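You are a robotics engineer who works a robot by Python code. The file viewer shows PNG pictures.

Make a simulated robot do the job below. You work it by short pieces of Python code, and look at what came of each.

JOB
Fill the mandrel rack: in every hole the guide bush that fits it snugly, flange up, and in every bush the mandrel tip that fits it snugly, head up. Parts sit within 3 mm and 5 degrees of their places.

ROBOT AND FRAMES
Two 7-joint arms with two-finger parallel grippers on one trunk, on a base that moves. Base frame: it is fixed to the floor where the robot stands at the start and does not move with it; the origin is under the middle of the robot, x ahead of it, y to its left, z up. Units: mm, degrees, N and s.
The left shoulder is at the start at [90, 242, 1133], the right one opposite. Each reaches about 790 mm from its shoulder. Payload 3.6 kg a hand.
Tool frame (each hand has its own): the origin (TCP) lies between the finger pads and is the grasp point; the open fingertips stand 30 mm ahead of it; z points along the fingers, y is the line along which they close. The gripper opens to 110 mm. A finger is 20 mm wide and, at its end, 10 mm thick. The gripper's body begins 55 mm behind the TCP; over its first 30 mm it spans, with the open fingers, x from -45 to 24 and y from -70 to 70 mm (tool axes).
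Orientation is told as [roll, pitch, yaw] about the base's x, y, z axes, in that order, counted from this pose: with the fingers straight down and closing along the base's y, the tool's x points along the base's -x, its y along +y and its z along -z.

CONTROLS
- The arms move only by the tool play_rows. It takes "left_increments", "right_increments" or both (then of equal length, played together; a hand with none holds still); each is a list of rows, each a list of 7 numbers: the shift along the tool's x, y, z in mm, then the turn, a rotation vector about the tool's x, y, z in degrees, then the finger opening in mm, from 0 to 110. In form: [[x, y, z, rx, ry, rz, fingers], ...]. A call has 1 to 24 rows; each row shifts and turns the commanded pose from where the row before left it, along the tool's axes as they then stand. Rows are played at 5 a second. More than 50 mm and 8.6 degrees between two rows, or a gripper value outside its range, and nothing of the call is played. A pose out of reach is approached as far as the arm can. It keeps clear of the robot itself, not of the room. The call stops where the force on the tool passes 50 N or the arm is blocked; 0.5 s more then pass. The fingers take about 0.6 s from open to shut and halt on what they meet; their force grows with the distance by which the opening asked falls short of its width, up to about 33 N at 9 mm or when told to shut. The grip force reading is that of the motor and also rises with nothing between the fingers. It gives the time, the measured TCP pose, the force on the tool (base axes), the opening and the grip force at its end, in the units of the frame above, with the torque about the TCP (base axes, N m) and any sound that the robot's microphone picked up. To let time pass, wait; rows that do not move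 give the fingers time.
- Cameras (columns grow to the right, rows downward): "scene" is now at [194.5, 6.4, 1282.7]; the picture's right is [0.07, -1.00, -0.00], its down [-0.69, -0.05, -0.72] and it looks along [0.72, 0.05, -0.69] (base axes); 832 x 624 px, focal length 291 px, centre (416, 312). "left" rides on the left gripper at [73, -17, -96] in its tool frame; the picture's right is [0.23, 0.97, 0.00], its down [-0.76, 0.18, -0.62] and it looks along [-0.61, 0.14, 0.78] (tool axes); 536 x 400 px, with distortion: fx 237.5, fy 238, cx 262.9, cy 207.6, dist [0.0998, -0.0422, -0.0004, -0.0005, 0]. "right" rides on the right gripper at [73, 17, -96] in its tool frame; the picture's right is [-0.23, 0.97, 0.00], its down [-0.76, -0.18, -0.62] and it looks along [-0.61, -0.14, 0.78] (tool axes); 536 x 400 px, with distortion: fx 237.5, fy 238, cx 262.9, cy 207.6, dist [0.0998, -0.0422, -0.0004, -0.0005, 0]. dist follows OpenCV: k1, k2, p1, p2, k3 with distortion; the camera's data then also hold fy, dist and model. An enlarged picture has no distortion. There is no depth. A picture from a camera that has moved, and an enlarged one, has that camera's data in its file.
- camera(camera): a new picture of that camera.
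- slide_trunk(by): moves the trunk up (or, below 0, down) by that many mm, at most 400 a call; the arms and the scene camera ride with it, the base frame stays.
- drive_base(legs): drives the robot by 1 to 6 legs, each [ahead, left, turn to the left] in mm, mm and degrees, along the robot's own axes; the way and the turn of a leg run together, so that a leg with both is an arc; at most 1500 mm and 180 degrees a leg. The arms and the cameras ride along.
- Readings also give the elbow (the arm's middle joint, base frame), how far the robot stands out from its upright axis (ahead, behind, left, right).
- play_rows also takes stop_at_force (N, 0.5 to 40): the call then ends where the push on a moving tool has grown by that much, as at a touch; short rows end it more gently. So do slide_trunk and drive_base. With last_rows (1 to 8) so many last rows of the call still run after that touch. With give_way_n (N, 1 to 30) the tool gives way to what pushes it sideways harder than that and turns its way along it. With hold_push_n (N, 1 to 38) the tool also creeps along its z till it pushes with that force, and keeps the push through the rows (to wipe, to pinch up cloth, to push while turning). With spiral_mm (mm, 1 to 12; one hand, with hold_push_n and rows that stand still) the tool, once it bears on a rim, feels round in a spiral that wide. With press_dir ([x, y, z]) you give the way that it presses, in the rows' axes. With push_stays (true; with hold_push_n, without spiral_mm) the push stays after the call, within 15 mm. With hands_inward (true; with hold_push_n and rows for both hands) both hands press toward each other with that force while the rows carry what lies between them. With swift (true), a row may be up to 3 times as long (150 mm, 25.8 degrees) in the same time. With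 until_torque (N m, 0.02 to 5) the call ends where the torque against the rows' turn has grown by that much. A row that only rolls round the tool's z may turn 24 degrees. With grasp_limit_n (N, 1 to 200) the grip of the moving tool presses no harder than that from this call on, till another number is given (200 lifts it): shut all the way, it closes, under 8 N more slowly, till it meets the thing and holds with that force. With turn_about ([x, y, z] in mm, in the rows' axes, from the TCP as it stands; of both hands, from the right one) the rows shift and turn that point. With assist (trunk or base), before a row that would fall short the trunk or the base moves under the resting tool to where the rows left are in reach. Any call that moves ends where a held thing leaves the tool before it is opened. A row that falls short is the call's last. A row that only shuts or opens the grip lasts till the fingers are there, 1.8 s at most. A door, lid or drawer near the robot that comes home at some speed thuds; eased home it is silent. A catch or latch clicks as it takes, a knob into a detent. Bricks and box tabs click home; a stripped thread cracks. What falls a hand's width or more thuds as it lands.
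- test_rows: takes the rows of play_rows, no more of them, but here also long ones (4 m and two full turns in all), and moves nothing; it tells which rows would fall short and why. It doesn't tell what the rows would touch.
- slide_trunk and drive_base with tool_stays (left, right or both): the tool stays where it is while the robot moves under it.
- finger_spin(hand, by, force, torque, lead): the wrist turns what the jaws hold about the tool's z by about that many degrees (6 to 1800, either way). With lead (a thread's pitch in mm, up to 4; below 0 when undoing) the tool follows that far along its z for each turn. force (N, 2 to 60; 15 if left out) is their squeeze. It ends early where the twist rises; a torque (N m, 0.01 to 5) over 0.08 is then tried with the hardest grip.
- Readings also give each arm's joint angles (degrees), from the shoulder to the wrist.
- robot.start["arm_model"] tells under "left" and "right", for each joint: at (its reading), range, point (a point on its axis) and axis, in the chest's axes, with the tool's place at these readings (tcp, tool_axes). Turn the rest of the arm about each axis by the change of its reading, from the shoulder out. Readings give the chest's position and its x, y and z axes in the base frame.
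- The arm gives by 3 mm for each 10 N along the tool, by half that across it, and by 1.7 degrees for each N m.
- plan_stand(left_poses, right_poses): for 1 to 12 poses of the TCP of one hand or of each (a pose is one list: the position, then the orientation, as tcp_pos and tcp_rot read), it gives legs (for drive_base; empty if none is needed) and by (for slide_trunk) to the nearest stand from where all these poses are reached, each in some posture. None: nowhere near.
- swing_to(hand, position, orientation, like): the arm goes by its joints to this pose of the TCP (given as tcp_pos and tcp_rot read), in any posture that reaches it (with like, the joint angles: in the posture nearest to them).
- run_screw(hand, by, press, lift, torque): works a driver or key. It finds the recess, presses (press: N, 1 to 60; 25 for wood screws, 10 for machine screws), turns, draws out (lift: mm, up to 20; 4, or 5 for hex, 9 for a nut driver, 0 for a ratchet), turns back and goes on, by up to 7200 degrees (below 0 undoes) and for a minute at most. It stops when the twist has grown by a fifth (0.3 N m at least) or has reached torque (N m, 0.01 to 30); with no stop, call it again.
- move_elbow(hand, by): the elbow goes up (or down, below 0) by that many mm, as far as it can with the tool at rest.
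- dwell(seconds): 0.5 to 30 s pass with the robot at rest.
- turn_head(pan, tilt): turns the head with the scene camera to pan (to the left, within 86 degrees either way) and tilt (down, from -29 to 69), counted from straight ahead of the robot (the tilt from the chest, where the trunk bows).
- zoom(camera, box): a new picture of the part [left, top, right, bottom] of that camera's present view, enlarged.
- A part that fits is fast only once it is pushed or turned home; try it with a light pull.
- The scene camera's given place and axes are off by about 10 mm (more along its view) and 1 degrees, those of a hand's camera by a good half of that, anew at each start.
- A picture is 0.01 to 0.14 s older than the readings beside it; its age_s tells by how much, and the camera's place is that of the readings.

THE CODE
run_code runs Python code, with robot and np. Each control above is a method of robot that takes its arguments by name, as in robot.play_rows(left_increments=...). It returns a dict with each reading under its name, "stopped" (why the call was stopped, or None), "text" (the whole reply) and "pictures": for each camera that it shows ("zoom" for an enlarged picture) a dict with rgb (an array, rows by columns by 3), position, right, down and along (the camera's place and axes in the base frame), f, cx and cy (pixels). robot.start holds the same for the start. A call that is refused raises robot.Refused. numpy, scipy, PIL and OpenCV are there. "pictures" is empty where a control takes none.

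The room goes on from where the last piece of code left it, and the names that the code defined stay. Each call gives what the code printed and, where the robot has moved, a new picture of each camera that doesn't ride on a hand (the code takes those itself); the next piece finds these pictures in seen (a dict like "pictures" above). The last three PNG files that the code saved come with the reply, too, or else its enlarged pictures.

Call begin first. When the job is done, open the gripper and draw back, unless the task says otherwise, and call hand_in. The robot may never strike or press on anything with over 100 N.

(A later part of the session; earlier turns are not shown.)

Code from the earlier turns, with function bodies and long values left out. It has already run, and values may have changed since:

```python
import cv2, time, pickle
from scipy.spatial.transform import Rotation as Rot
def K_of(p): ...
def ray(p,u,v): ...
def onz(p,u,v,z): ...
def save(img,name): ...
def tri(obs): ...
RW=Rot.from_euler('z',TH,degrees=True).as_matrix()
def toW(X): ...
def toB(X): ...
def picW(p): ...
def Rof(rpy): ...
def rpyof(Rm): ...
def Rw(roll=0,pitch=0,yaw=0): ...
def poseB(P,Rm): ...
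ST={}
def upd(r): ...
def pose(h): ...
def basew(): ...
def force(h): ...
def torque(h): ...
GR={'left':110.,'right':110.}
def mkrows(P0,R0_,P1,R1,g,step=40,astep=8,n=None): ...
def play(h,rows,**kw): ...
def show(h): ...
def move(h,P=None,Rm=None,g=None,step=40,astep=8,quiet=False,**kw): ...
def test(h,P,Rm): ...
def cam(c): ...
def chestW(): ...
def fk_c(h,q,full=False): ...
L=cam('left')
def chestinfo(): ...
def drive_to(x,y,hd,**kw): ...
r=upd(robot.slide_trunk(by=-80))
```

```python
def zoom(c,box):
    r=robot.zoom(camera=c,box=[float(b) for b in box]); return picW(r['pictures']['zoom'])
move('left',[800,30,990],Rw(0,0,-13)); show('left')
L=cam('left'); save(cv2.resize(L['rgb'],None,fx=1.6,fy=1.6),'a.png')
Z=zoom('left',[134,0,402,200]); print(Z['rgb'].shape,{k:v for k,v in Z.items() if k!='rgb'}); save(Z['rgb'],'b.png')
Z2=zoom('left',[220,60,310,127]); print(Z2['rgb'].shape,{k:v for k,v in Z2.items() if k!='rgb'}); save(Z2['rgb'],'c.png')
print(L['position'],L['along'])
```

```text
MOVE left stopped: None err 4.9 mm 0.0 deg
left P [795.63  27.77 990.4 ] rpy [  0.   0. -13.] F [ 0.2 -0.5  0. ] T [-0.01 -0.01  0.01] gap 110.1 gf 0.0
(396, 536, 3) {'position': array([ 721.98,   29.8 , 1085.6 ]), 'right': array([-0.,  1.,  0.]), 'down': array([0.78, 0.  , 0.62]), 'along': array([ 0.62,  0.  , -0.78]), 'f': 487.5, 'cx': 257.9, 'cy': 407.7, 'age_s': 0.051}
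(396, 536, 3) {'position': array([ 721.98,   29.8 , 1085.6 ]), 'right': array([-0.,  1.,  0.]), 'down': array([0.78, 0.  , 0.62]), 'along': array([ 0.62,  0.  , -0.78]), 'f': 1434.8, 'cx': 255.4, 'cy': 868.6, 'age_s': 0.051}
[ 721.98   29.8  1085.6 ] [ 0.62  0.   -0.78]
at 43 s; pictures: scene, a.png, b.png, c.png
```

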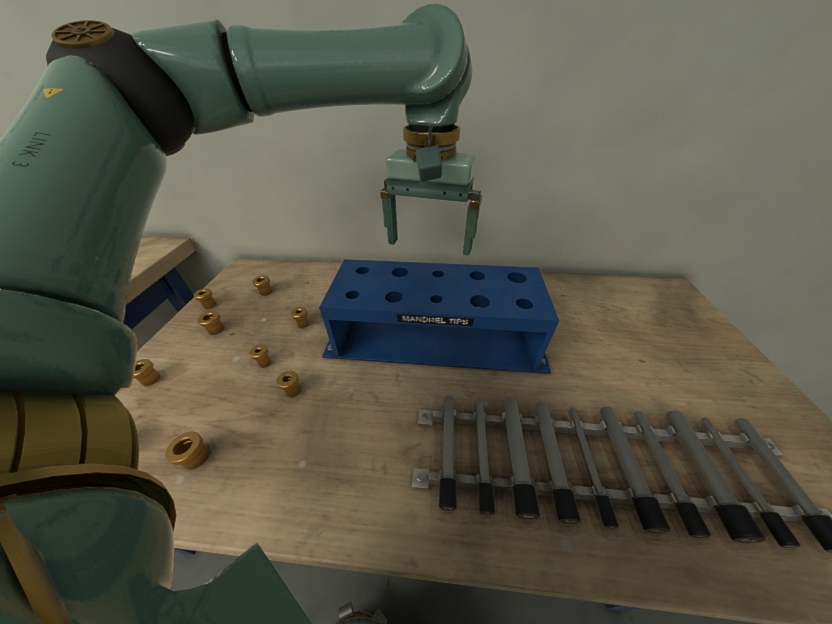

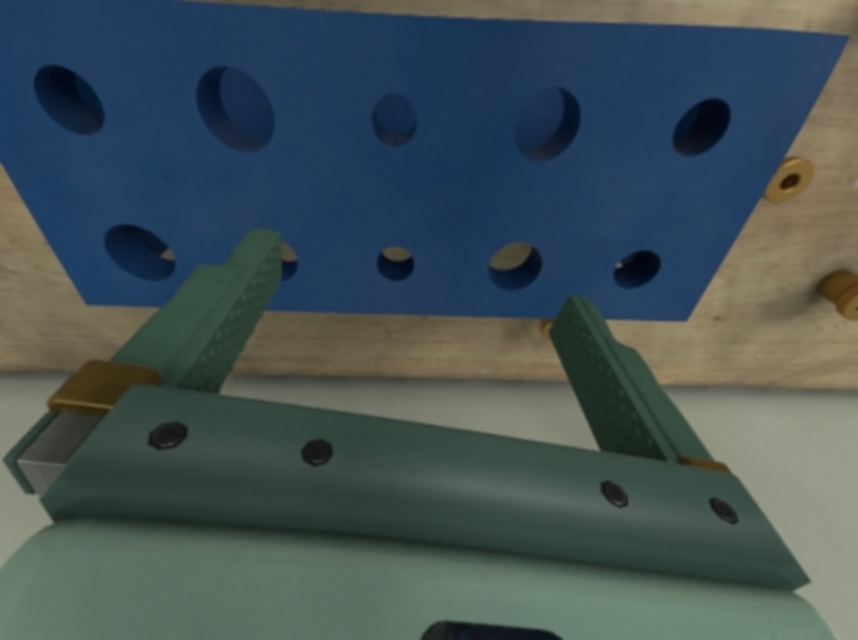

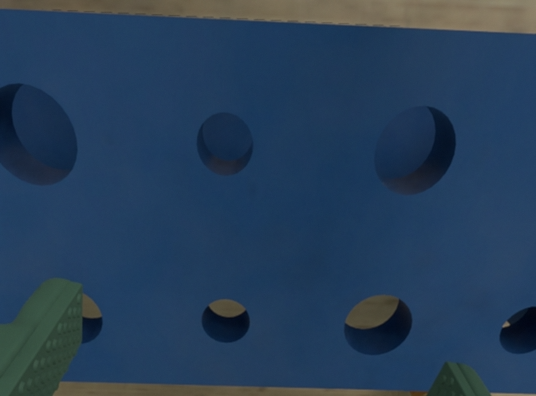

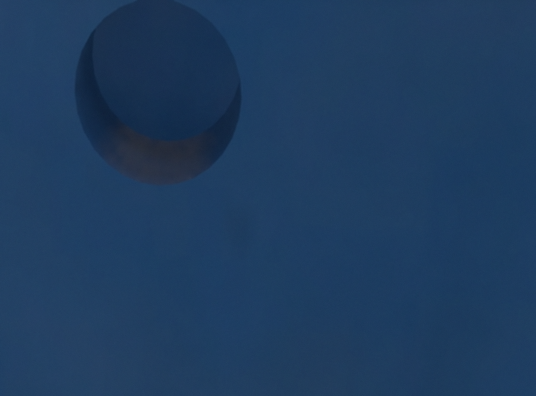

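```python
def go(h,P=None,Rm=None,g=None,tol=0.5,atol=0.25,n=3,**kw):
    P0,R0_=pose(h)
    if P is None:P=P0
    if Rm is None:Rm=R0_
    P=np.array(P,float)
    r=move(h,P,Rm,g,quiet=True,**kw)
    for i in range(n):
        P2,R2=pose(h); e=np.linalg.norm(P2-P); ea=np.degrees(Rot.from_matrix(R2.T@Rm).magnitude())
        if r['stopped'] or (e<tol and ea<atol): break
        if e>12 or ea>4:
            print('GO short',h,e,ea,r['text'][:300]); break
        r=move(h,P,Rm,quiet=True)
    P2,R2=pose(h); e=np.linalg.norm(P2-P)
    if e>2: print('GO err',e)
    return r
CAL={'left':np.zeros(6),'right':np.zeros(6),'scene':np.zeros(6)}
def camRC(p,cal=None):
    Rm=np.stack([p['right'],p['down'],p['along']],1); U,_,Vt=np.linalg.svd(Rm); Rm=U@Vt
    C=np.array(p['position'],float)
    if cal is None: cal=CAL[p['cam']]
    return Rm@Rot.from_rotvec(np.radians(cal[:3])).as_matrix(), C+Rm@cal[3:6]
def proj(p,X,cal=None):
    Rm,C=camRC(p,cal); Y=(np.atleast_2d(X)-C)@Rm
    x=Y[:,0]/Y[:,2];y=Y[:,1]/Y[:,2]
    if p.get('dist') is not None:
        k1,k2,p1_,p2_,k3=p['dist']; r2=x*x+y*y; s=1+k1*r2+k2*r2*r2+k3*r2**3
        x,y=x*s+2*p1_*x*y+p2_*(r2+2*x*x), y*s+p1_*(r2+2*y*y)+2*p2_*x*y
    return np.stack([p['f']*x+p['cx'],p.get('fy',p['f'])*y+p['cy']],1)
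def rays(p,uv,cal=None):
    Rm,C=camRC(p,cal); uv=np.atleast_2d(np.array(uv,float))
    if p.get('dist') is not None:
        xy=cv2.undistortPoints(uv[:,None,:],K_of(p),np.array(p['dist'],float))[:,0]
    else: xy=(uv-[p['cx'],p['cy']])/[p['f'],p.get('fy',p['f'])]
    D=np.c_[xy,np.ones(len(xy))]@Rm.T
    return C,D/np.linalg.norm(D,axis=1,keepdims=True)
def back(p,uv,z,cal=None):
    C,D=rays(p,uv,cal); return C+D*((z-C[2])/D[:,2])[:,None]
def _tag(p,c,r):
    p['cam']=c; upd(r)
    if c!='scene': p['tcp']=pose(c); p['gap']=ST[c+'_finger_gap']
    return p
def cam(c):
    r=robot.camera(camera=c); return _tag(picW(r['pictures'][c]),c,r)
def zoom(c,box):
    r=robot.zoom(camera=c,box=[float(b) for b in box]); return _tag(picW(r['pictures']['zoom']),c,r)
def zoom_at(c,full,X,w=100):
    u,v=proj(full,X)[0]; H_,W_=full['rgb'].shape[:2]; h_=w*H_/W_
    l=np.clip(u-w/2,0,W_-w); t=np.clip(v-h_/2,0,H_-h_)
    return zoom(c,[l,t,l+w,t+h_])
def ortho(p,z,x0,x1,y0,y1,s=4,cal=None):
    # top-down view: up=+x, left=+y
    xs=x1-(np.arange(int((x1-x0)*s))+.5)/s; ys=y1-(np.arange(int((y1-y0)*s))+.5)/s
    X,Y=np.meshgrid(xs,ys,indexing='ij')
    uv=proj(p,np.c_[X.ravel(),Y.ravel(),np.full(X.size,z)],cal).reshape(*X.shape,2).astype(np.float32)-0.5
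    return cv2.remap(p['rgb'],uv[...,0],uv[...,1],cv2.INTER_LINEAR)
go('left',[800,30,990],Rw(0,0,-13)); show('left')
L=cam('left')
print(robot.camera(camera='left').keys())
px=np.array([(637,269),(515,266),(395,263),(280,258),(140,252),(701,127),(547,123),(394,120),(235,109),(69,99)])/1.6
print(back(L,px,880))
```

```text
GO err 2.398890650396414
left P [801.68  31.12 991.3 ] rpy [  0.2  -0.4 -13.1] F [ 0.07 -0.07  0.  ] T [0.   0.01 0.04] gap 110.1 gf 0.0
dict_keys(['stopped', 'text', 'taken', 'pictures'])
[[ 844.57  162.53  880.  ]
 [ 841.5    89.71  880.  ]
 [ 839.09   16.83  880.  ]
 [ 836.21  -51.1   880.  ]
 [ 833.5  -128.61  880.  ]
 [ 769.59  164.4   880.  ]
 [ 766.22   92.22  880.  ]
 [ 764.39   19.81  880.  ]
 [ 761.16  -52.96  880.  ]
 [ 758.69 -125.05  880.  ]]
at 45 s; pictures: scene
```

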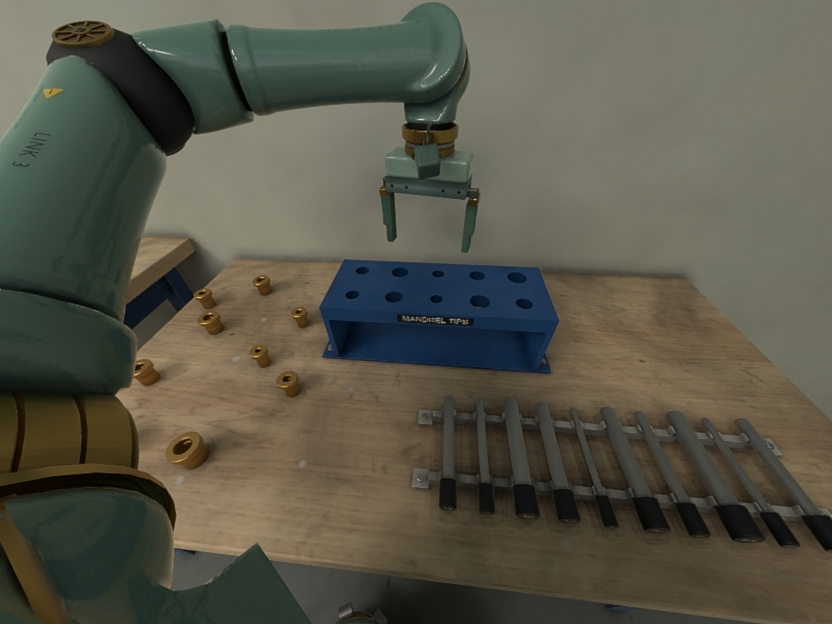

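```python
def rel(h,d,rot=(0,0,0),n=1,**kw):
    P,Rm=pose(h); dd=Rm.T@np.array(d,float)/n; rr=Rm.T@np.array(rot,float)/n
    return play(h,[[float(x) for x in list(dd)+list(rr)+[GR[h]]]]*n,**kw)
def pp(h,t=''):
    P,Rm=pose(h); print(t,P,rpyof(Rm),ST['clock'],toW(ST['chest position']))
pp('left')
for i in range(3): rel('left',[0,0,0]); pp('left','zero')
upd(robot.dwell(seconds=1)); pp('left','dwell')
for i in range(5): rel('left',[-1,0,0]); pp('left','-1x')
for i in range(5): rel('left',[1,0,0]); pp('left','+1x')
for i in range(3): rel('left',[0,-1,0]); pp('left','-1y')
for i in range(3): rel('left',[0,1,0]); pp('left','+1y')
```

```text
[801.68  31.12 991.3 ] [  0.2  -0.4 -13.1] 44.5 [ 249.38   38.43 1054.7 ]
zero [801.74  31.05 991.3 ] [  0.2  -0.4 -13.1] 44.8 [ 249.38   38.43 1054.6 ]
zero [801.74  31.05 991.2 ] [  0.2  -0.4 -13.1] 45.1 [ 249.38   38.43 1054.6 ]
zero [801.74  31.05 991.2 ] [  0.2  -0.4 -13.1] 45.4 [ 249.38   38.43 1054.6 ]
dwell [801.74  31.05 991.2 ] [  0.2  -0.4 -13.1] 46.4 [ 249.38   38.43 1054.6 ]
-1x [801.74  31.05 991.2 ] [  0.2  -0.4 -13.1] 46.7 [ 249.38   38.43 1054.6 ]
-1x [800.32  30.67 990.  ] [  0.2  -0.4 -13.1] 47.1 [ 249.38   38.43 1054.6 ]
-1x [800.38  30.45 990.1 ] [  0.2  -0.4 -13.1] 47.5 [ 249.38   38.43 1054.6 ]
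-1x [797.36  31.18 991.1 ] [  0.2  -0.4 -13.1] 48.0 [ 249.38   38.43 1054.6 ]
-1x [797.    30.84 991.4 ] [  0.2  -0.4 -13.1] 48.5 [ 249.38   38.43 1054.6 ]
+1x [798.6   30.01 991.8 ] [  0.2  -0.4 -13.1] 48.8 [ 249.38   38.43 1054.6 ]
+1x [798.02  29.47 990.7 ] [  0.2  -0.4 -13.1] 49.3 [ 249.45   38.36 1054.6 ]
+1x [799.98  31.03 991.1 ] [  0.2  -0.4 -13.1] 50.0 [ 249.38   38.43 1054.6 ]
+1x [801.02  30.5  991.  ] [  0.2  -0.4 -13.1] 50.4 [ 249.45   38.36 1054.6 ]
+1x [801.46  31.06 991.7 ] [  0.2  -0.4 -13.1] 50.8 [ 249.38   38.43 1054.6 ]
-1y [802.08  30.4  991.5 ] [  0.2  -0.4 -13.1] 51.3 [ 249.45   38.36 1054.6 ]
-1y [802.27  29.9  991.5 ] [  0.2  -0.4 -13.1] 52.1 [ 249.38   38.43 1054.6 ]
-1y [803.02  28.81 992.3 ] [  0.2  -0.4 -13.1] 52.5 [ 249.38   38.43 1054.6 ]
+1y [802.45  28.83 992.8 ] [  0.2  -0.4 -13.1] 53.2 [ 249.38   38.43 1054.6 ]
+1y [801.43  32.4  992.1 ] [  0.2  -0.4 -13.1] 53.6 [ 249.46   38.5  1054.6 ]
+1y [802.2   31.88 992.  ] [  0.2  -0.4 -13.1] 54.1 [ 249.38   38.43 1054.6 ]
at 54 s; pictures: scene
```

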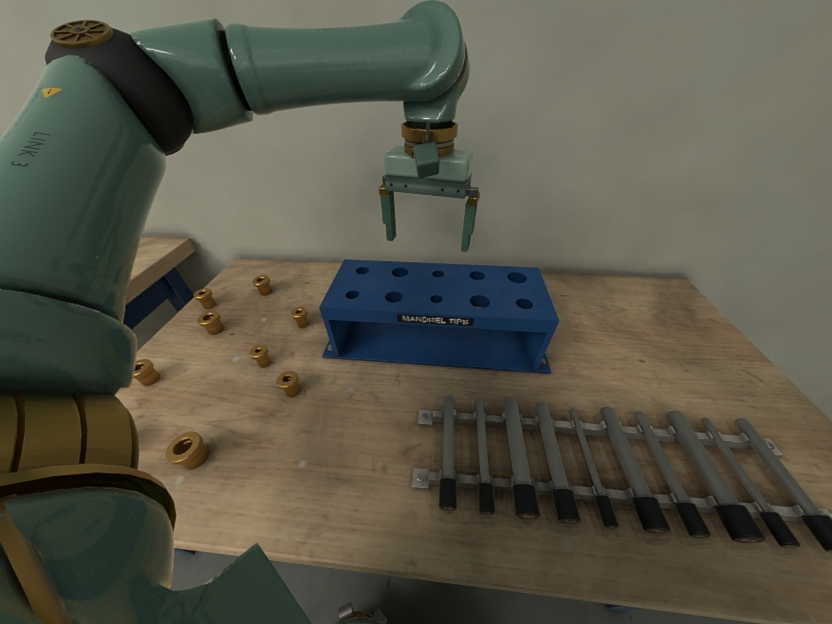

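```python
from scipy.optimize import least_squares
from scipy import ndimage as ndi
EST={}
def est_reset(h,sp=1.0,sr=0.3):
    P,Rm=pose(h); EST[h]={'P':P.copy(),'R':Rm.copy(),'C':np.diag([sp**2]*3+[np.radians(sr)**2]*3),'last':(P.copy(),Rm.copy())}
def skew(v): return np.array([[0,-v[2],v[1]],[v[2],0,-v[0]],[-v[1],v[0],0]])
def est_prop(h,rows):
    e=EST[h]; P0=e['P'].copy()
    for r in rows:
        e['P']=e['P']+e['R']@np.array(r[:3]); e['R']=e['R']@Rot.from_rotvec(np.radians(r[3:6])).as_matrix()
    F=np.eye(6); F[:3,3:]=-skew(e['P']-P0)
    e['C']=F@e['C']@F.T+np.diag([0.05**2]*3+[np.radians(0.01)**2]*3)
def est_fuse(h):
    e=EST[h]; P,Rm=pose(h)
    y=np.r_[P-e['P'],Rot.from_matrix(Rm@e['R'].T).as_rotvec()]
    e['inn']=np.r_[y[:3],np.degrees(y[3:])]
    if np.linalg.norm(y[:3])>5 or np.degrees(np.linalg.norm(y[3:]))>1.6:
        print('EST reset',h,e['inn']); est_reset(h); return
    sp=0.9 if np.linalg.norm(P-e['last'][0])>0.3 else 100
    sr=0.25 if np.degrees(Rot.from_matrix(Rm@e['last'][1].T).magnitude())>0.05 else 30
    N=np.diag([sp**2]*3+[np.radians(sr)**2]*3)
    Kg=e['C']@np.linalg.inv(e['C']+N); d=Kg@y
    e['P']=e['P']+d[:3]; e['R']=Rot.from_rotvec(d[3:]).as_matrix()@e['R']; e['C']=(np.eye(6)-Kg)@e['C']; e['last']=(P.copy(),Rm.copy())
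def cmd(h): return EST[h]['P'].copy(),EST[h]['R'].copy()
LOG=[]
def play(h,rows,fuse=True,**kw):
    r=None
    for i in range(0,len(rows),24):
        r=upd(robot.play_rows(**{h+'_increments':rows[i:i+24]},**kw)); LOG.append(r['text'])
        if r['stopped'] or 'hold_push_n' in kw or 'give_way_n' in kw:
            est_reset(h); 
            if r['stopped']: break
        else:
            est_prop(h,rows[i:i+24])
            if fuse: est_fuse(h)
    return r
def move(h,P=None,Rm=None,g=None,step=40,astep=8,**kw):
    P0,R0_=cmd(h)
    if P is None:P=P0
    if Rm is None:Rm=R0_
    if g is not None: GR[h]=float(g)
    r=play(h,mkrows(P0,R0_,P,Rm,GR[h],step,astep),**kw)
    if r['stopped']: print('MOVE',h,'stopped:',r['stopped'])
    return r
def go(h,P=None,Rm=None,g=None,**kw):
    P0,R0_=cmd(h)
    if P is None:P=P0
    if Rm is None:Rm=R0_
    r=move(h,P,Rm,g,**kw)
    if r['stopped']: return r
    P2,R2=cmd(h); e=np.linalg.norm(P2-np.array(P)); ea=np.degrees(Rot.from_matrix(R2.T@Rm).magnitude())
    if e>15 or ea>5: raise RuntimeError('fell short %.1f %.1f '%(e,ea)+r['text'][:400])
    if e>0.4 or ea>0.15: r=move(h,P,Rm)
    return r
def test(h,P,Rm):
    P0,R0_=cmd(h)
    rows=mkrows(P0,R0_,P,Rm,GR[h])
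    if len(rows)>24: rows=mkrows(P0,R0_,P,Rm,GR[h],n=24)
    return robot.test_rows(**{h+'_increments':rows})
def rel(h,d,**kw):
    return move(h,cmd(h)[0]+np.array(d,float),**kw)
def _tag(p,c,r):
    p['cam']=c
    if c!='scene': p['tcp']=pose(c); p['cmd']=cmd(c); p['gap']=ST[c+'_finger_gap']
    return p
est_reset('left');est_reset('right')
HOLE=np.array([[844.5,162.5],[841.5,89.7],[839,16.8],[836.2,-56],[833.5,-128.6],[769.6,164.4],[766.2,92.2],[764.4,19.8],[761.2,-53],[758.7,-125]])
HD=np.array([26,32,22,28,35,24,30,20,34,27.])
ZT=880.
def hole_view(c,w=90):
    F=cam(c); out={'full':F,'z':{}}
    uv=proj(F,np.c_[HOLE,np.full(10,ZT)])
    for i,(u,v) in enumerate(uv):
        if 25<u<511 and 22<v<(225+ (u-100)*0.11 if c=='left' else 225+(436-u)*0.11):
            out['z'][i]=zoom_at(c,F,[*HOLE[i],ZT],w)
    return out
VIEWS=[]
t0=time.time()
for P,o in [([800,30,990],(0,0,-13)),([790,90,970],(0,0,0)),([790,-40,970],(0,0,-30)),([800,0,1020],(0,20,-13))]:
    go('left',P,Rw(*o)); print(cmd('left')[0],EST['left']['inn'])
    VIEWS.append(hole_view('left')); print(list(VIEWS[-1]['z']),time.time()-t0)
def sheet(ims,name,cols=4,sc=1):
    ims=[cv2.resize(np.ascontiguousarray(i),None,fx=sc,fy=sc,interpolation=cv2.INTER_AREA) if sc!=1 else i for i in ims]
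    h=max(i.shape[0] for i in ims);w=max(i.shape[1] for i in ims);rows=(len(ims)+cols-1)//cols
    S=np.zeros((rows*h,cols*w,3),np.uint8)
    for k,i in enumerate(ims): S[k//cols*h:k//cols*h+i.shape[0],k%cols*w:k%cols*w+i.shape[1]]=i
    save(S,name)
sheet([v['full']['rgb'] for v in VIEWS],'a.png',2)
sheet([z['rgb'] for z in VIEWS[1]['z'].values()],'b.png',3,0.7)
```

```text
[799.88  30.17 990.04] [-0.32  0.48  0.1   0.05  0.19 -0.2 ]
[0, 1, 2, 3, 4, 5, 6, 7, 8, 9] 11.297595024108887
[790.13  89.87 969.78] [ 0.63 -0.66 -1.2   0.3   0.1  -0.  ]
[0, 1, 2, 3, 5, 6, 7, 8] 21.621340036392212
[790.19 -40.25 970.04] [ 1.05 -1.41  0.3   0.1   0.17 -0.1 ]
[1, 2, 3, 4, 6, 7, 8, 9] 32.28828191757202
EST reset left [ -5.36 -17.33 -19.3   -3.08  -7.44  -6.44]
Traceback (most recent call last):
  File "code18", line 81, in <module>
    go('left',P,Rw(*o)); print(cmd('left')[0],EST['left']['inn'])
    ~~^^^^^^^^^^^^^^^^^
  File "code18", line 53, in go
    if e>15 or ea>5: raise RuntimeError('fell short %.1f %.1f '%(e,ea)+r['text'][:400])
                     ^^^^^^^^^^^^^^^^^^^^^^^^^^^^^^^^^^^^^^^^^^^^^^^^^^^^^^^^^^^^^^^^^^
RuntimeError: fell short 26.5 10.3 clock: 59.1
left_tcp_pos: [1226.1, -230.0, 1000.7]
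left_tcp_rot: [-0.9, 12.0, 27.1]
left_ft_force: [0.1, -0.2, -0.5]
left_wrist_torque: [0.03, 0.02, -0.01]
left_finger_gap: 110.1
left_grip_force: 0.0
left_joint angles: [130.8, 38.8, -102.7, 73.6, 164.8, -131.8, 99.2]
left_elbow: [982.9, -126.6, 1143.3]
left hand out of reach, approached as far as the arm can: row 3 (row 3: joint 5 at its end (1 is
at 59 s; pictures: scene, 124_zoom.png, 125_zoom.png, 126_zoom.png
```

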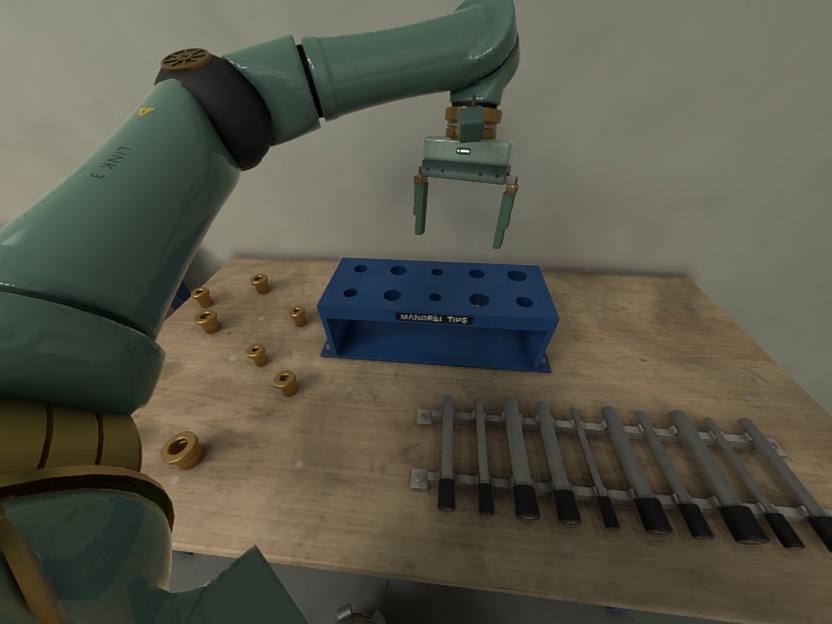

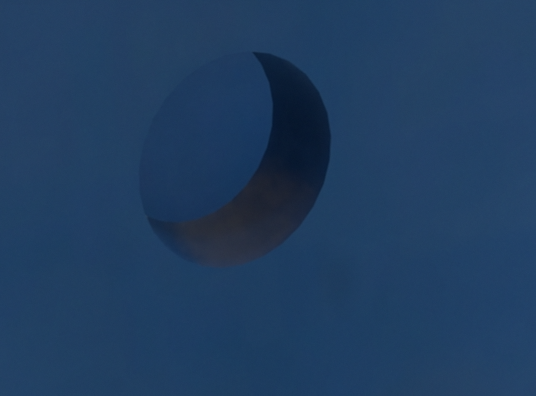

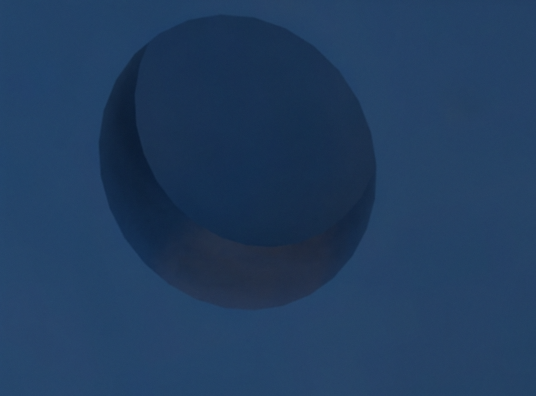

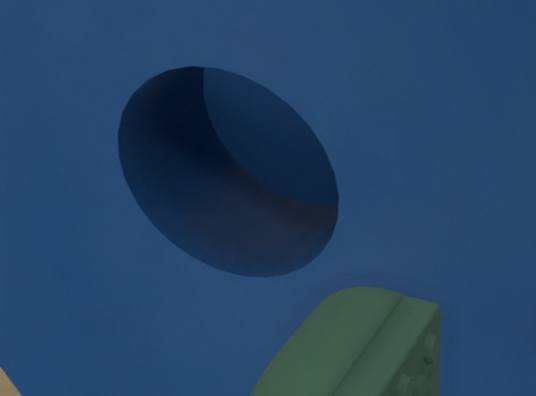

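```python
def sheet(ims,name,cols=4,sc=1):
    ims=[cv2.resize(np.ascontiguousarray(i),None,fx=sc,fy=sc,interpolation=cv2.INTER_AREA) if sc!=1 else i for i in ims]
    h=max(i.shape[0] for i in ims);w=max(i.shape[1] for i in ims);rows=(len(ims)+cols-1)//cols
    S=np.zeros((rows*h,cols*w,3),np.uint8)
    for k,i in enumerate(ims): S[k//cols*h:k//cols*h+i.shape[0],k%cols*w:k%cols*w+i.shape[1]]=i
    save(S,name)
print(LOG[-1][-900:])
P,Rm=cmd('left')
r=move('left',[700,20,1050],Rw(0,0,-20)); print(EST['left']['inn'],ST['left_joint angles'])
q=ST['left_joint angles']; like=q[:4]+[q[4]-180,-q[5],q[6]-180]
pb=poseB([700,20,1080],Rw(0,0,-20))
try:
    r=upd(robot.swing_to(hand='left',position=pb[:3],orientation=pb[3:],like=like)); print(r['text'])
except robot.Refused as e: print('refused',e)
est_reset('left')
```

```text
_joint angles: [130.8, 38.8, -102.7, 73.6, 164.8, -131.8, 99.2]
left_elbow: [982.9, -126.6, 1143.3]
left hand out of reach, approached as far as the arm can: row 3 (row 3: joint 5 at its end (1 is at the shoulder); short by 10.0 mm and 4.0 degrees)
right_tcp_pos: [1123.9, -828.4, 1051.3]
right_tcp_rot: [0.0, 0.1, 11.8]
right_ft_force: [-0.6, 0.1, -0.4]
right_wrist_torque: [0.03, 0.04, -0.02]
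right_finger_gap: 110.0
right_grip_force: 0.1
right_joint angles: [139.5, 70.8, -80.9, 129.1, -114.3, 147.3, -173.2]
right_elbow: [1050.1, -1077.8, 1119.5]
left joints allow a turn about the tool's z of: [280.0, -70.0]
trunk travel left (down, up): [-167.0, 596.0]
robot x, y, heading: [711.8, -613.0, 12.0]
stands out: [672.0, 276.0, 486.0, 593.0]
chest position: [816.5, -590.1, 1049.3]
chest axes: [[0.9343, 0.1966, -0.2974], [-0.206, 0.9786, 0.0], [0.291, 0.0613, 0.9547]]
head pan, tilt: [39.9, 42.1]
[ 1.35 -0.37 -1.2   0.18 -0.38  0.1 ] [145.0, 50.0, -101.9, 106.2, 161.2, -124.7, 114.6]
clock: 66.0
left_tcp_pos: [1134.6, -273.3, 1080.2]
left_tcp_rot: [0.0, 0.3, 26.9]
left_ft_force: [0.3, -0.5, 0.2]
left_wrist_torque: [-0.02, 0.02, -0.02]
left_finger_gap: 110.1
left_grip_force: 0.0
left_joint angles: [145.6, 48.2, -98.3, 101.7, -108.9, 132.3, -158.0]
left_elbow: [918.1, -102.9, 1183.8]
right_tcp_pos: [1123.8, -828.1, 1050.8]
right_tcp_rot: [0.0, 0.2, 11.8]
right_ft_force: [0.5, -0.3, -0.1]
right_wrist_torque: [-0.02, -0.02, -0.03]
right_finger_gap: 110.0
right_grip_force: 0.0
right_joint angles: [142.0, 71.0, -84.0, 129.2, -112.7, 145.3, -172.2]
right_elbow: [1046.3, -1076.6, 1123.2]
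trunk travel left (down, up): [-163.0, 600.0]
robot x, y, heading: [711.8, -613.0, 12.0]
stands out: [540.0, 276.0, 524.0, 593.0]
chest position: [816.2, -590.2, 1049.7]
chest axes: [[0.9345, 0.1967, -0.2968], [-0.206, 0.9786, 0.0], [0.2904, 0.0611, 0.9549]]
head pan, tilt: [39.9, 42.1]
at 66 s; pictures: scene
```

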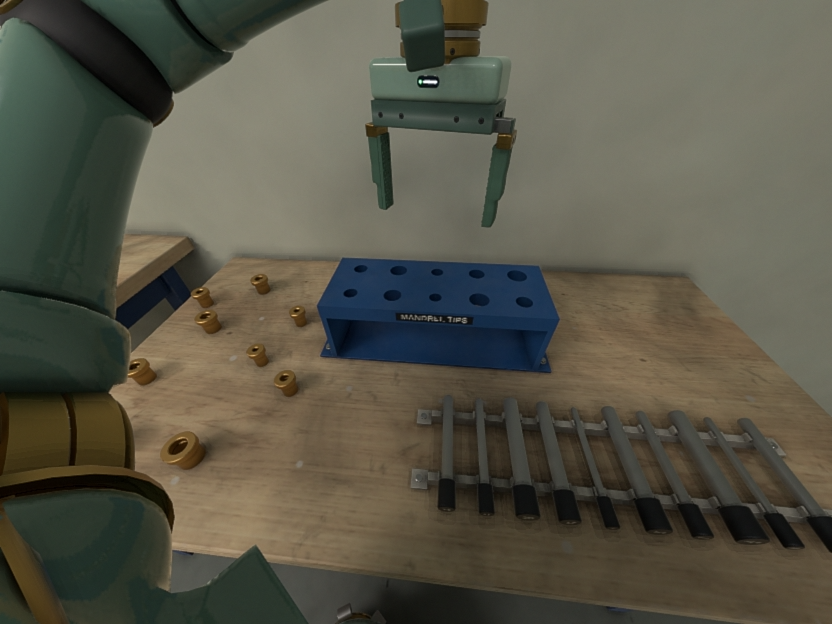

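```python
def reach(h,P,Rm):
    t=test(h,P,Rm)['text']; return t.startswith('every row'),t
_go=go
def go(h,P=None,Rm=None,g=None,chk=True,**kw):
    P0,R0_=cmd(h)
    if P is None:P=P0
    if Rm is None:Rm=R0_
    if chk:
        ok,t=reach(h,P,Rm)
        if not ok: raise RuntimeError('unreachable: '+t)
    return _go(h,P,Rm,g,**kw)
def tilt(yaw,pitch=0,roll=0): return Rw(roll,pitch,yaw)
for P,o in [([790,20,980],(0,0,10)),([800,30,1010],(0,18,0)),([800,60,975],(0,0,45)),([800,20,975],(0,0,90)),([790,-30,1000],(15,-10,90)),([810,20,975],(0,0,135)),([800,20,980],(0,0,180)),([800,40,980],(0,0,250))]:
    try: go('left',P,Rw(*o))
    except RuntimeError as e: print(P,o,e); continue
    print(cmd('left')[0],EST['left']['inn'],ST['left_joint angles'])
    VIEWS.append(hole_view('left')); print(list(VIEWS[-1]['z']))
sheet([v['full']['rgb'] for v in VIEWS],'a.png',4,0.7)
```

```text
[790.21  19.77 980.13] [ 0.41 -0.55  0.2  -0.14 -0.33 -0.  ] [129.8, 51.2, -98.4, 94.1, -117.2, 121.2, -133.7]
[0, 1, 2, 3, 4, 5, 6, 7, 8]
[ 800.15   30.16 1010.24] [ 0.6   0.52  1.   -0.29  0.2   0.19] [133.6, 45.9, -105.5, 73.8, -107.6, 135.4, -165.3]
[0, 1, 2, 3, 4, 5, 6, 7, 8, 9]
[800.17  60.08 974.85] [ 0.9   0.57 -0.7  -0.35 -0.07  0.  ] [128.9, 57.8, -97.3, 96.5, -120.3, 123.5, -103.9]
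[0, 1, 2, 5, 6, 7]
[799.89  20.03 974.92] [-0.79  0.16 -0.5   0.2  -0.2  -0.  ] [123.7, 50.9, -91.2, 91.9, -124.2, 126.4, -57.9]
[1, 2, 6, 7, 8]
[789.91 -29.93 999.83] [-0.7   0.53 -1.1   0.1   0.    0.1 ] [129.2, 32.2, -103.7, 65.8, -118.5, 143.7, -75.7]
[0, 1, 2, 3, 5, 6, 7, 8]
[810.    20.01 974.97] [-0.04  0.11 -0.3  -0.07 -0.21  0.  ] [120.5, 50.5, -85.4, 89.6, -129.8, 131.4, -17.5]
[0, 1, 2, 3, 5, 6, 7, 8, 9]
[799.95  20.04 980.05] [-0.5   0.29  0.4  -0.1  -0.2   0.4 ] [116.7, 50.6, -78.9, 91.9, -135.8, 137.7, 25.9]
[1, 2, 3, 4, 5, 6, 7, 8, 9]
[800.01  40.03 980.01] [ 0.05  0.3   0.1   0.06 -0.13  0.1 ] [117.5, 53.8, -79.5, 94.0, -135.3, 138.0, 94.3]
[1, 2, 3, 6, 7, 8]
at 80 s; pictures: scene, a.png
```

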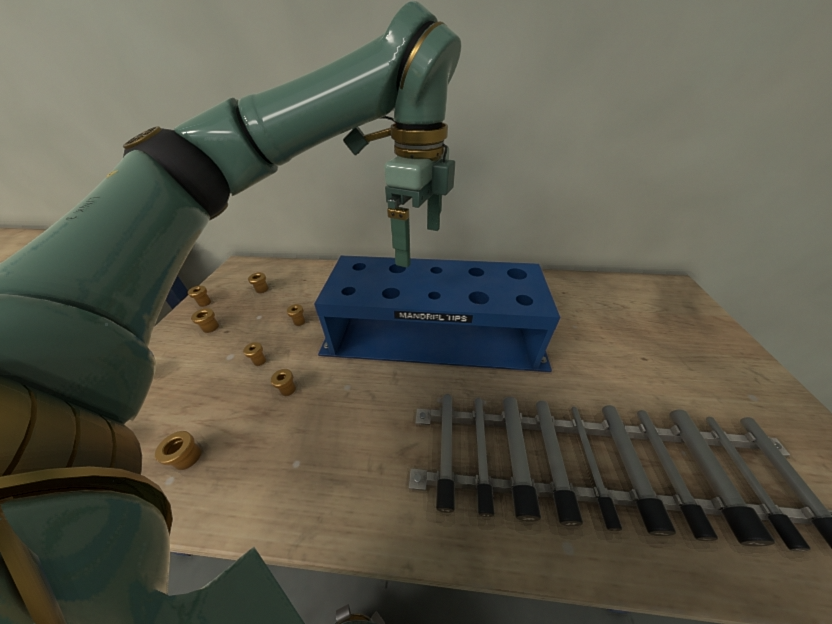

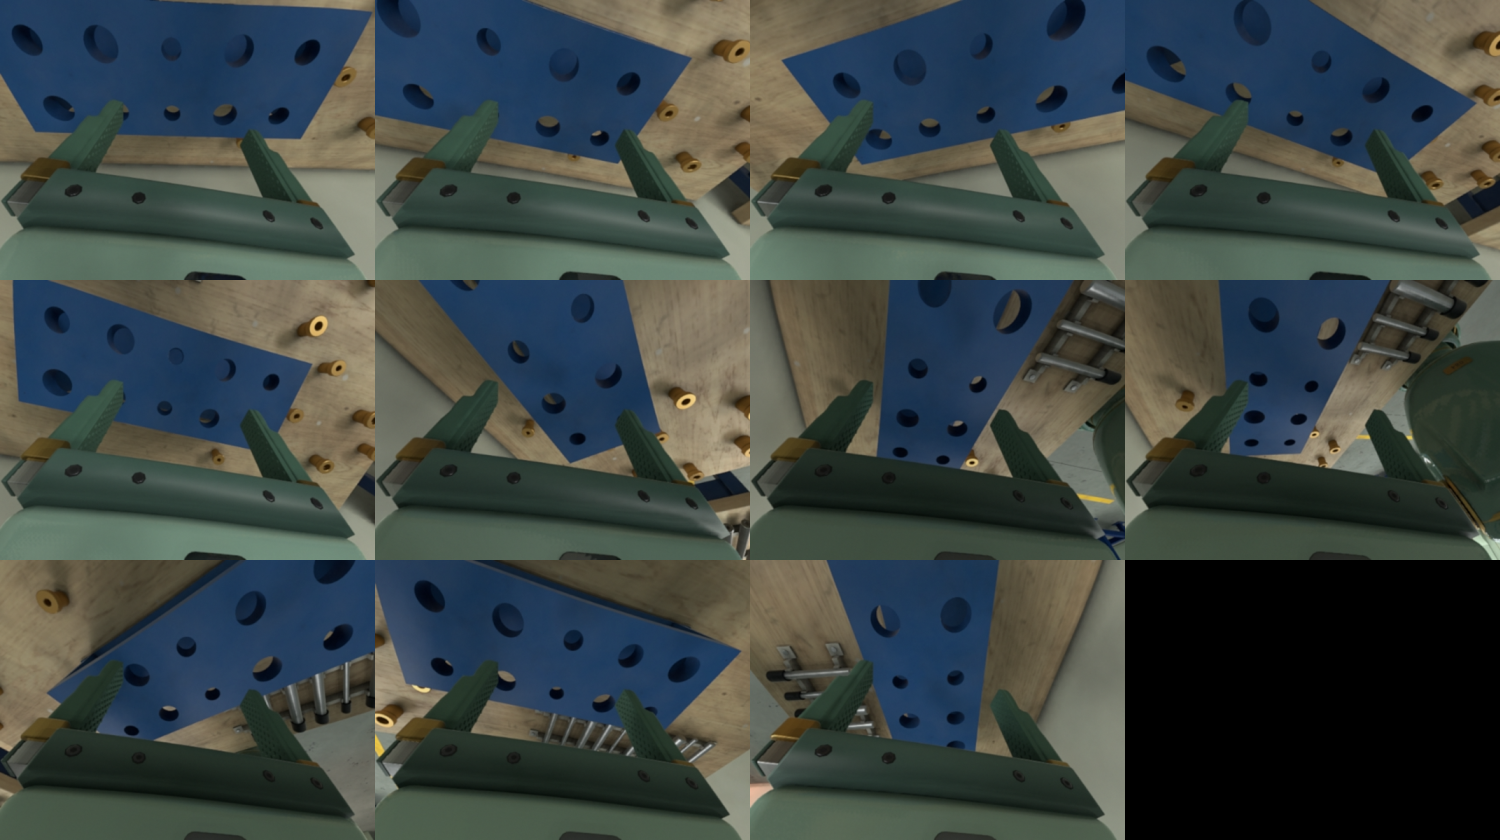

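```python
def grad_ortho(p,z,c,half,s,cal=None,sig=1.2):
    im=ortho(p,z,c[0]-half,c[0]+half,c[1]-half,c[1]+half,s,cal).astype(np.float32)
    valid=ndi.binary_erosion(im.sum(2)>0,iterations=5)
    green=(im[...,1]>im[...,2]*1.02)&(im[...,1]>im[...,0]*1.12)
    valid&=~ndi.binary_dilation(ndi.binary_opening(green,iterations=2),iterations=6)
    gx=ndi.gaussian_filter(im,(sig,sig,0),order=(1,0,0)); gy=ndi.gaussian_filter(im,(sig,sig,0),order=(0,1,0))
    return im,gx,gy,valid
def find_circle(p,z,c,rmin,rmax,srch=9,s=6,cal=None,sat=0.5):
    half=rmax+srch+3
    im,gx,gy,valid=grad_ortho(p,z,c,half,s,cal)
    n=im.shape[0]; th=np.linspace(0,2*np.pi,72,endpoint=False); ct,st=np.cos(th),np.sin(th)
    k=int(srch*s); c0=n//2; best=(-1,)
    G=[]
    for a,b in zip(ct,st):
        g=np.linalg.norm(gx*a+gy*b,axis=2)-np.linalg.norm(-gx*b+gy*a,axis=2)*0.7; g=np.maximum(g,0)
        G.append((g/(g+sat)*valid).astype(np.float32))
    for r in np.arange(rmin,rmax,1/s):
        acc=np.zeros((2*k+1,2*k+1),np.float32)
        for g,a,b in zip(G,ct,st):
            i=int(round(c0+r*s*a)); j=int(round(c0+r*s*b)); acc+=g[i-k:i+k+1,j-k:j+k+1]
        m=np.unravel_index(acc.argmax(),acc.shape)
        if acc[m]>best[0]: best=(acc[m],m[0]-k+c0,m[1]-k+c0,r)
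    sc,i,j,r=best
    return np.array([c[0]+half-(i+.5)/s,c[1]+half-(j+.5)/s]),r,sc/72
def rim_pts(p,z,c,r,w=0.6,n=90,cal=None,thr=1.0):
    th=np.linspace(0,2*np.pi,n,endpoint=False); rr=np.arange(-w-0.6,w+0.6001,0.04)
    img=p['rgb'].astype(np.float32); out=[]
    prof=0
    for dt in (-0.015,0,0.015):
        X=np.stack([c[0]+np.cos(th+dt)[:,None]*(r+rr),c[1]+np.sin(th+dt)[:,None]*(r+rr),np.full((n,len(rr)),z)],-1)
        uv=proj(p,X.reshape(-1,3),cal).reshape(n,len(rr),2).astype(np.float32)-0.5
        prof=prof+cv2.remap(img,uv[...,0],uv[...,1],cv2.INTER_LINEAR)/3
    H_,W_=img.shape[:2]
    ins=((uv[...,0]>1)&(uv[...,0]<W_-2)&(uv[...,1]>1)&(uv[...,1]<H_-2)).all(1)
    green=((prof[...,1]>prof[...,2]*1.05)&(prof[...,1]>prof[...,0]*1.15)).mean(1)>0.15
    g=np.linalg.norm(ndi.gaussian_filter1d(prof,3,axis=1,order=1),axis=2)/0.04
    m=np.abs(rr)<=w
    for k in range(n):
        if not ins[k] or green[k]: continue
        j=np.argmax(g[k]*m)
        if not(m[j-1] and m[j+1]) or g[k,j]<8*thr: continue
        d=0.5*(g[k,j-1]-g[k,j+1])/(g[k,j-1]-2*g[k,j]+g[k,j+1])
        q=r+rr[j]+d*0.04; out.append([c[0]+np.cos(th[k])*q,c[1]+np.sin(th[k])*q,z])
    return proj(p,np.array(out),cal) if out else np.zeros((0,2))
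def fit_circ(XY,c,r,fs=0.08):
    s=least_squares(lambda v:np.hypot(XY[:,0]-v[0],XY[:,1]-v[1])-v[2],[c[0],c[1],r],loss='cauchy',f_scale=fs)
    return s.x[:2],s.x[2],s.fun
OBS=[];ims=[]
for vi,v in enumerate(VIEWS):
    line=''
    for i,p in v['z'].items():
        c,r,sc=find_circle(p,ZT,HOLE[i],HD[i]/2-2.5,HD[i]/2+2.5)
        uv=rim_pts(p,ZT,c,r)
        if len(uv)<30 or sc<0.35: line+=' [%d x %.2f]'%(i,sc); continue
        c,r,res=fit_circ(back(p,uv,ZT),c,r); ok=np.abs(res)<0.25
        OBS.append((vi,i,p,uv[ok])); line+=' [%d %.1f %.1f d%.1f n%d]'%(i,c[0]-HOLE[i,0],c[1]-HOLE[i,1],2*r,ok.sum())
    print(vi,line)
```

```text
0  [0 -7.2 -4.5 d25.7 n90] [1 -6.6 -3.5 d31.9 n90] [2 -6.5 -2.6 d22.8 n90] [3 x 0.33] [4 -5.9 -1.9 d35.3 n90] [5 -6.2 -3.9 d24.1 n90] [6 -5.4 -3.3 d30.3 n83] [7 -6.1 -2.8 d21.2 n90] [8 -5.5 -2.2 d33.6 n72] [9 -5.6 -2.6 d27.5 n85]
1  [0 -6.7 -3.2 d26.0 n90] [1 -6.2 -2.9 d32.3 n90] [2 x 0.13] [3 -6.1 -2.6 d29.3 n90] [5 -6.4 -2.5 d24.3 n90] [6 -5.7 -2.6 d30.6 n77] [7 -6.6 -2.7 d21.4 n81] [8 -6.1 -2.5 d33.9 n63]
2  [1 -4.9 -4.2 d31.8 n90] [2 -4.8 -3.0 d22.7 n90] [3 -4.4 -2.3 d29.0 n90] [4 -4.1 -2.0 d35.3 n80] [6 -3.5 -4.1 d30.2 n76] [7 -4.2 -3.3 d21.1 n90] [8 -3.6 -2.5 d33.6 n90] [9 -3.7 -2.7 d27.5 n90]
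3  [0 x 0.11] [1 -6.5 0.8 d32.2 n90] [2 -6.6 1.3 d22.9 n90] [3 -6.3 1.7 d29.1 n69] [4 -6.2 1.8 d35.4 n80] [5 -6.6 0.7 d24.3 n90] [6 -5.7 0.7 d30.5 n90] [7 -6.5 0.9 d21.3 n90] [8 -5.9 1.5 d33.7 n66]
4  [0 x 0.11] [1 -10.1 -2.4 d31.4 n44] [2 -10.1 -0.8 d22.5 n46] [3 x 0.22] [4 -9.6 1.3 d34.9 n90] [5 -9.0 -3.8 d23.8 n90] [6 -8.2 -2.4 d30.0 n86] [7 -9.0 -1.1 d21.0 n88] [8 -8.3 0.3 d33.2 n85] [9 -8.5 0.6 d27.2 n90]
5  [0 x 0.37] [1 -9.1 3.6 d26.7 n19] [2 -9.1 3.2 d16.6 n24] [5 x 0.27] [6 -9.5 1.2 d26.0 n24] [7 -10.1 0.9 d15.9 n27]
6  [1 x 0.38] [2 x 0.33] [6 x 0.29] [7 x 0.33] [8 x 0.39]
7  [0 x 0.36] [1 x 0.20] [2 x 0.33] [3 x 0.35] [5 x 0.31] [6 x 0.29] [7 x 0.31] [8 -9.4 -2.4 d29.9 n35]
8  [0 x 0.31] [1 x 0.37] [2 x 0.31] [3 x 0.35] [5 x 0.33] [6 x 0.27] [7 x 0.33] [8 -7.7 2.4 d29.5 n33] [9 x 0.26]
9  [1 x 0.34] [2 x 0.36] [3 x 0.38] [4 x 0.39] [5 x 0.28] [6 x 0.26] [7 x 0.37] [8 x 0.43] [9 x 0.28]
10  [1 x 0.29] [2 x 0.28] [3 x 0.33] [6 x 0.39] [7 -7.1 -1.2 d18.6 n30] [8 x 0.39]
at 80 s; pictures: none, as the robot has not moved
```

```python
HOLE=HOLE+[-9,-2]; HD=np.array([25.8,32,22.8,29,35.3,24.2,30.4,21.2,33.6,27.4])
def collect(VIEWS,srch=10,dr=1.2,verbose=True):
    OBS=[]
    for vi,v in enumerate(VIEWS):
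        line=''
        for i,p in v['z'].items():
            c,r,sc=find_circle(p,ZT,HOLE[i],HD[i]/2-dr,HD[i]/2+dr,srch=srch)
            uv=rim_pts(p,ZT,c,r)
            if len(uv)<45 or sc<0.42: line+=' [%d x %.2f]'%(i,sc); continue
            c,r,res=fit_circ(back(p,uv,ZT),c,r); ok=np.abs(res)<0.25
            if ok.sum()<45: continue
            OBS.append((vi,i,p,uv[ok])); line+=' [%d %.1f %.1f d%.1f n%d]'%(i,c[0]-HOLE[i,0],c[1]-HOLE[i,1],2*r,ok.sum())
        if verbose: print(vi,line)
    return OBS
OBS=collect(VIEWS,srch=12)
```

```text
0  [0 1.8 -2.5 d25.7 n90] [1 2.4 -1.5 d31.9 n90] [2 2.5 -0.6 d22.8 n90] [3 x 0.33] [4 3.1 0.1 d35.3 n90] [5 2.8 -1.9 d24.1 n90] [6 3.6 -1.3 d30.3 n81] [7 2.9 -0.8 d21.2 n90] [8 3.5 -0.2 d33.6 n73] [9 3.4 -0.6 d27.5 n85]
1  [0 2.3 -1.2 d26.0 n90] [1 2.8 -0.9 d32.3 n90] [2 x 0.23] [3 2.9 -0.6 d29.3 n90] [5 2.6 -0.5 d24.3 n90] [6 3.3 -0.6 d30.6 n77] [7 2.4 -0.7 d21.4 n81] [8 2.9 -0.5 d33.9 n63]
2  [1 4.1 -2.2 d31.8 n90] [2 4.2 -1.0 d22.7 n90] [3 4.6 -0.3 d29.0 n90] [4 4.9 -0.0 d35.3 n80] [6 5.5 -2.1 d30.2 n76] [7 4.8 -1.3 d21.1 n90] [8 5.4 -0.5 d33.6 n90] [9 5.3 -0.7 d27.5 n90]
3  [0 x 0.10] [1 2.5 2.8 d32.2 n90] [2 2.4 3.3 d22.9 n90] [3 2.7 3.7 d29.1 n69] [4 2.8 3.8 d35.3 n80] [5 2.4 2.7 d24.3 n90] [6 3.3 2.7 d30.5 n90] [7 2.5 2.9 d21.3 n90] [8 3.1 3.5 d33.7 n66]
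4  [0 x 0.10] [1 -1.2 -0.4 d31.6 n89] [2 -1.1 1.2 d22.5 n90] [3 x 0.22] [4 -0.6 3.3 d34.9 n90] [5 0.0 -1.8 d23.8 n90] [6 0.8 -0.4 d30.0 n86] [7 0.0 0.9 d21.0 n88] [8 0.7 2.3 d33.2 n86] [9 0.5 2.6 d27.2 n90]
5  [0 -3.6 4.1 d26.0 n90] [1 -3.4 4.3 d32.2 n90] [2 -3.6 4.9 d22.9 n90] [5 x 0.24] [6 -2.5 4.3 d30.5 n90] [7 -3.3 4.5 d21.2 n90]
6  [1 -11.5 5.4 d32.2 n90] [2 -11.8 5.5 d22.9 n90] [6 -10.7 5.5 d30.6 n90] [7 -11.5 5.2 d21.3 n88] [8 x 0.45]
7  [0 -11.3 10.6 d26.3 n90] [1 -11.1 9.4 d32.6 n90] [2 -11.4 8.7 d23.1 n90] [3 x 0.47] [5 -12.0 11.4 d24.6 n90] [6 -11.3 9.7 d30.9 n85] [7 -12.2 8.6 d21.5 n90] [8 -11.6 7.9 d34.0 n78]
8  [0 x 0.27] [1 x 0.35] [2 x 0.52] [3 x 0.35] [5 x 0.32] [6 x 0.39] [7 x 0.37] [8 x 0.41] [9 x 0.30]
9  [1 x 0.31] [2 x 0.31] [3 x 0.36] [4 x 0.37] [5 x 0.28] [6 x 0.35] [7 x 0.42] [8 x 0.47] [9 x 0.28]
10  [1 -4.9 -12.4 d32.0 n54] [2 -5.1 -11.7 d22.8 n90] [3 -4.9 -11.3 d29.0 n90] [6 -3.9 -12.2 d30.5 n56] [7 -4.8 -12.3 d21.3 n90] [8 -4.3 -12.0 d33.7 n90]
at 80 s; pictures: none, as the robot has not moved
```

```python
MOUNT={}
def mount_of(p):
    Rm,C=camRC(p,np.zeros(6)); P,Rt=p['tcp']; return Rt.T@Rm, Rt.T@(C-P)
ms=[mount_of(v['full']) for v in VIEWS]
print(np.array([m[1] for m in ms]))
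MOUNT['left']=(Rot.from_matrix([m[0] for m in ms]).mean().as_matrix(),np.mean([m[1] for m in ms],0))
def at_pose(p,P,Rt):
    q=dict(p); Rm,t=MOUNT[p['cam']]; Rc=Rt@Rm
    q['position']=P+Rt@t; q['right'],q['down'],q['along']=Rc.T; return q
def bundle(VIEWS,OBS,c,src='tcp',sp=0.8,sr=0.2,fixD=False):
    vis=sorted(set(o[0] for o in OBS)); nv=len(vis); idx={v:k for k,v in enumerate(vis)}
    pre=[(idx[vi],i,np.c_[(uv[::3]-[p['cx'],p['cy']])/p['f'],np.ones(len(uv[::3]))]) for vi,i,p,uv in OBS]
    Rm0,t0=MOUNT[c]
    def f(x):
        cal=x[:6];z=x[6];H=x[7:27].reshape(10,2);D=x[27:37];dv=x[37:].reshape(nv,6)
        Rcal=Rm0@Rot.from_rotvec(np.radians(cal[:3])).as_matrix(); tc=t0+Rm0@cal[3:]
        cams=[]
        for k,vi in enumerate(vis):
            P,Rt=VIEWS[vi]['full'][src]; Rt=Rot.from_rotvec(np.radians(dv[k,3:])).as_matrix()@Rt; P=P+dv[k,:3]
            cams.append((Rt@Rcal,P+Rt@tc))
        res=[]
        for k,i,d in pre:
            Rc,C=cams[k]; Dd=d@Rc.T; X=C+Dd*((z-C[2])/Dd[:,2])[:,None]
            res.append((np.hypot(X[:,0]-H[i,0],X[:,1]-H[i,1])-D[i]/2)/0.15)
        res.append((dv/([sp]*3+[sr]*3)).ravel()); res.append(cal/([1]*3+[8]*3)); res.append((H-HOLE).ravel()/30); res.append((D-HD)/(0.02 if fixD else 3))
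        return np.concatenate(res)
    x0=np.r_[CAL[c],ZT,HOLE.ravel(),HD,np.zeros(6*nv)]
    s=least_squares(f,x0,x_scale='jac'); x=s.x
    cov=np.linalg.inv(s.jac.T@s.jac); sd=np.sqrt(np.diag(cov))
    n=sum(len(d) for _,_,d in pre)
    print('rms mm',0.15*np.sqrt(np.mean(s.fun[:n]**2)),'cal',x[:6],'sd',sd[:6],'z',x[6],sd[6])
    print('view resid\n',x[37:].reshape(nv,6))
    return x[:6],x[6],x[7:27].reshape(10,2),x[27:37]
cal,z,H,D=bundle(VIEWS,OBS,'left')
CAL['left']=cal;ZT=z;HOLE=H;HD=D
print(H,D)
OBS=collect(VIEWS,srch=4,dr=0.6)
cal,z,H,D=bundle(VIEWS,OBS,'left');print(H,D)
cal,z,H,D=bundle(VIEWS,OBS,'left',src='cmd');print(H,D)
```

```text
[[ 72.58 -17.31 -94.65]
 [ 72.03 -14.85 -95.95]
 [ 73.2  -15.62 -95.55]
 [ 71.6  -15.61 -96.32]
 [ 72.2  -15.64 -96.5 ]
 [ 71.68 -16.77 -95.56]
 [ 72.33 -16.3  -96.1 ]
 [ 71.89 -17.62 -96.74]
 [ 72.41 -17.11 -97.02]
 [ 72.63 -17.58 -95.88]
 [ 73.61 -17.29 -96.2 ]]
rms mm 0.06901767407761818 cal [  -0.82    0.13    0.59  -10.74 -172.93  325.74] sd [0.95 0.98 0.99 0.51 2.29 2.7 ] z 718.3083806364851 3.509775699820869
view resid
 [[ -6.12   0.2   -4.72   0.11   1.7   -0.07]
 [ -2.65 -22.67  12.66  -7.1    0.88   0.09]
 [ -0.92  28.73  13.17   8.79   0.43  -0.34]
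 [ -4.93   6.08   5.61   1.75   1.48  -0.07]
 [ 25.18   1.03 -29.34   0.64  -8.75   0.24]
 [-11.46 -10.1    5.22  -3.06   3.33  -0.25]
 [-13.07   2.03  11.28   0.59   3.89  -0.01]
 [ 18.97   5.13 -18.39   0.54  -6.02  -1.11]
 [ -4.93 -10.43   4.54  -3.06   1.51   0.15]]
[[790.63  17.98]
 [779.23  22.44]
 [779.13  22.29]
 [765.25  26.21]
 [775.     2.87]
 [788.94  16.77]
 [778.85  22.51]
 [778.76  22.37]
 [794.24  16.08]
 [775.98   6.63]] [25.37  2.48  2.7  28.57 35.9  23.71  2.53  2.8  33.53 28.08]
0  [0 x 0.00] [1 x 0.00] [2 x 0.00] [3 x 0.00] [4 x 0.00] [5 x 0.00] [6 x 0.00] [7 x 0.00] [8 x 0.00] [9 x 0.00]
1  [0 x 0.00] [1 x 0.00] [2 x 0.00] [3 x 0.00] [5 x 0.00] [6 x 0.00] [7 x 0.00] [8 x 0.00]
2  [1 x 0.00] [2 x 0.00] [3 x 0.00] [4 x 0.00] [6 x 0.00] [7 x 0.00] [8 x 0.00] [9 x 0.00]
3  [0 x 0.00] [1 x 0.00] [2 x 0.00] [3 x 0.00] [4 x 0.00] [5 x 0.01] [6 x 0.00] [7 x 0.00] [8 x 0.00]
4  [0 x 0.00] [1 x 0.00] [2 x 0.00] [3 x 0.00] [4 x 0.00] [5 x 0.00] [6 x 0.00] [7 x 0.00] [8 x 0.00] [9 x 0.00]
5  [0 x 0.00] [1 x 0.00] [2 x 0.00] [5 x 0.00] [6 x 0.00] [7 x 0.00]
6  [1 x 0.00] [2 x 0.00] [6 x 0.00] [7 x 0.00] [8 x 0.01]
7  [0 x 0.00] [1 x 0.00] [2 x 0.00] [3 x 0.00] [5 x 0.00] [6 x 0.00] [7 x 0.00] [8 x 0.00]
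8  [0 x 0.00] [1 x 0.00] [2 x 0.00] [3 x 0.00] [5 x 0.00] [6 x 0.00] [7 x 0.00] [8 x 0.00] [9 x 0.00]
9  [1 x 0.00] [2 x 0.00] [3 x 0.00] [4 x 0.00] [5 x 0.00] [6 x 0.00] [7 x 0.00] [8 x 0.01] [9 x 0.00]
10  [1 x 0.00] [2 x 0.00] [3 x 0.00] [6 x 0.00] [7 x 0.00] [8 x 0.00]
Traceback (most recent call last):
  File "code23", line 39, in <module>
    cal,z,H,D=bundle(VIEWS,OBS,'left');print(H,D)
              ~~~~~~^^^^^^^^^^^^^^^^^^
  File "code23", line 30, in bundle
    cov=np.linalg.inv(s.jac.T@s.jac); sd=np.sqrt(np.diag(cov))
numpy.linalg.LinAlgError: Singular matrix
at 80 s; pictures: none, as the robot has not moved
```

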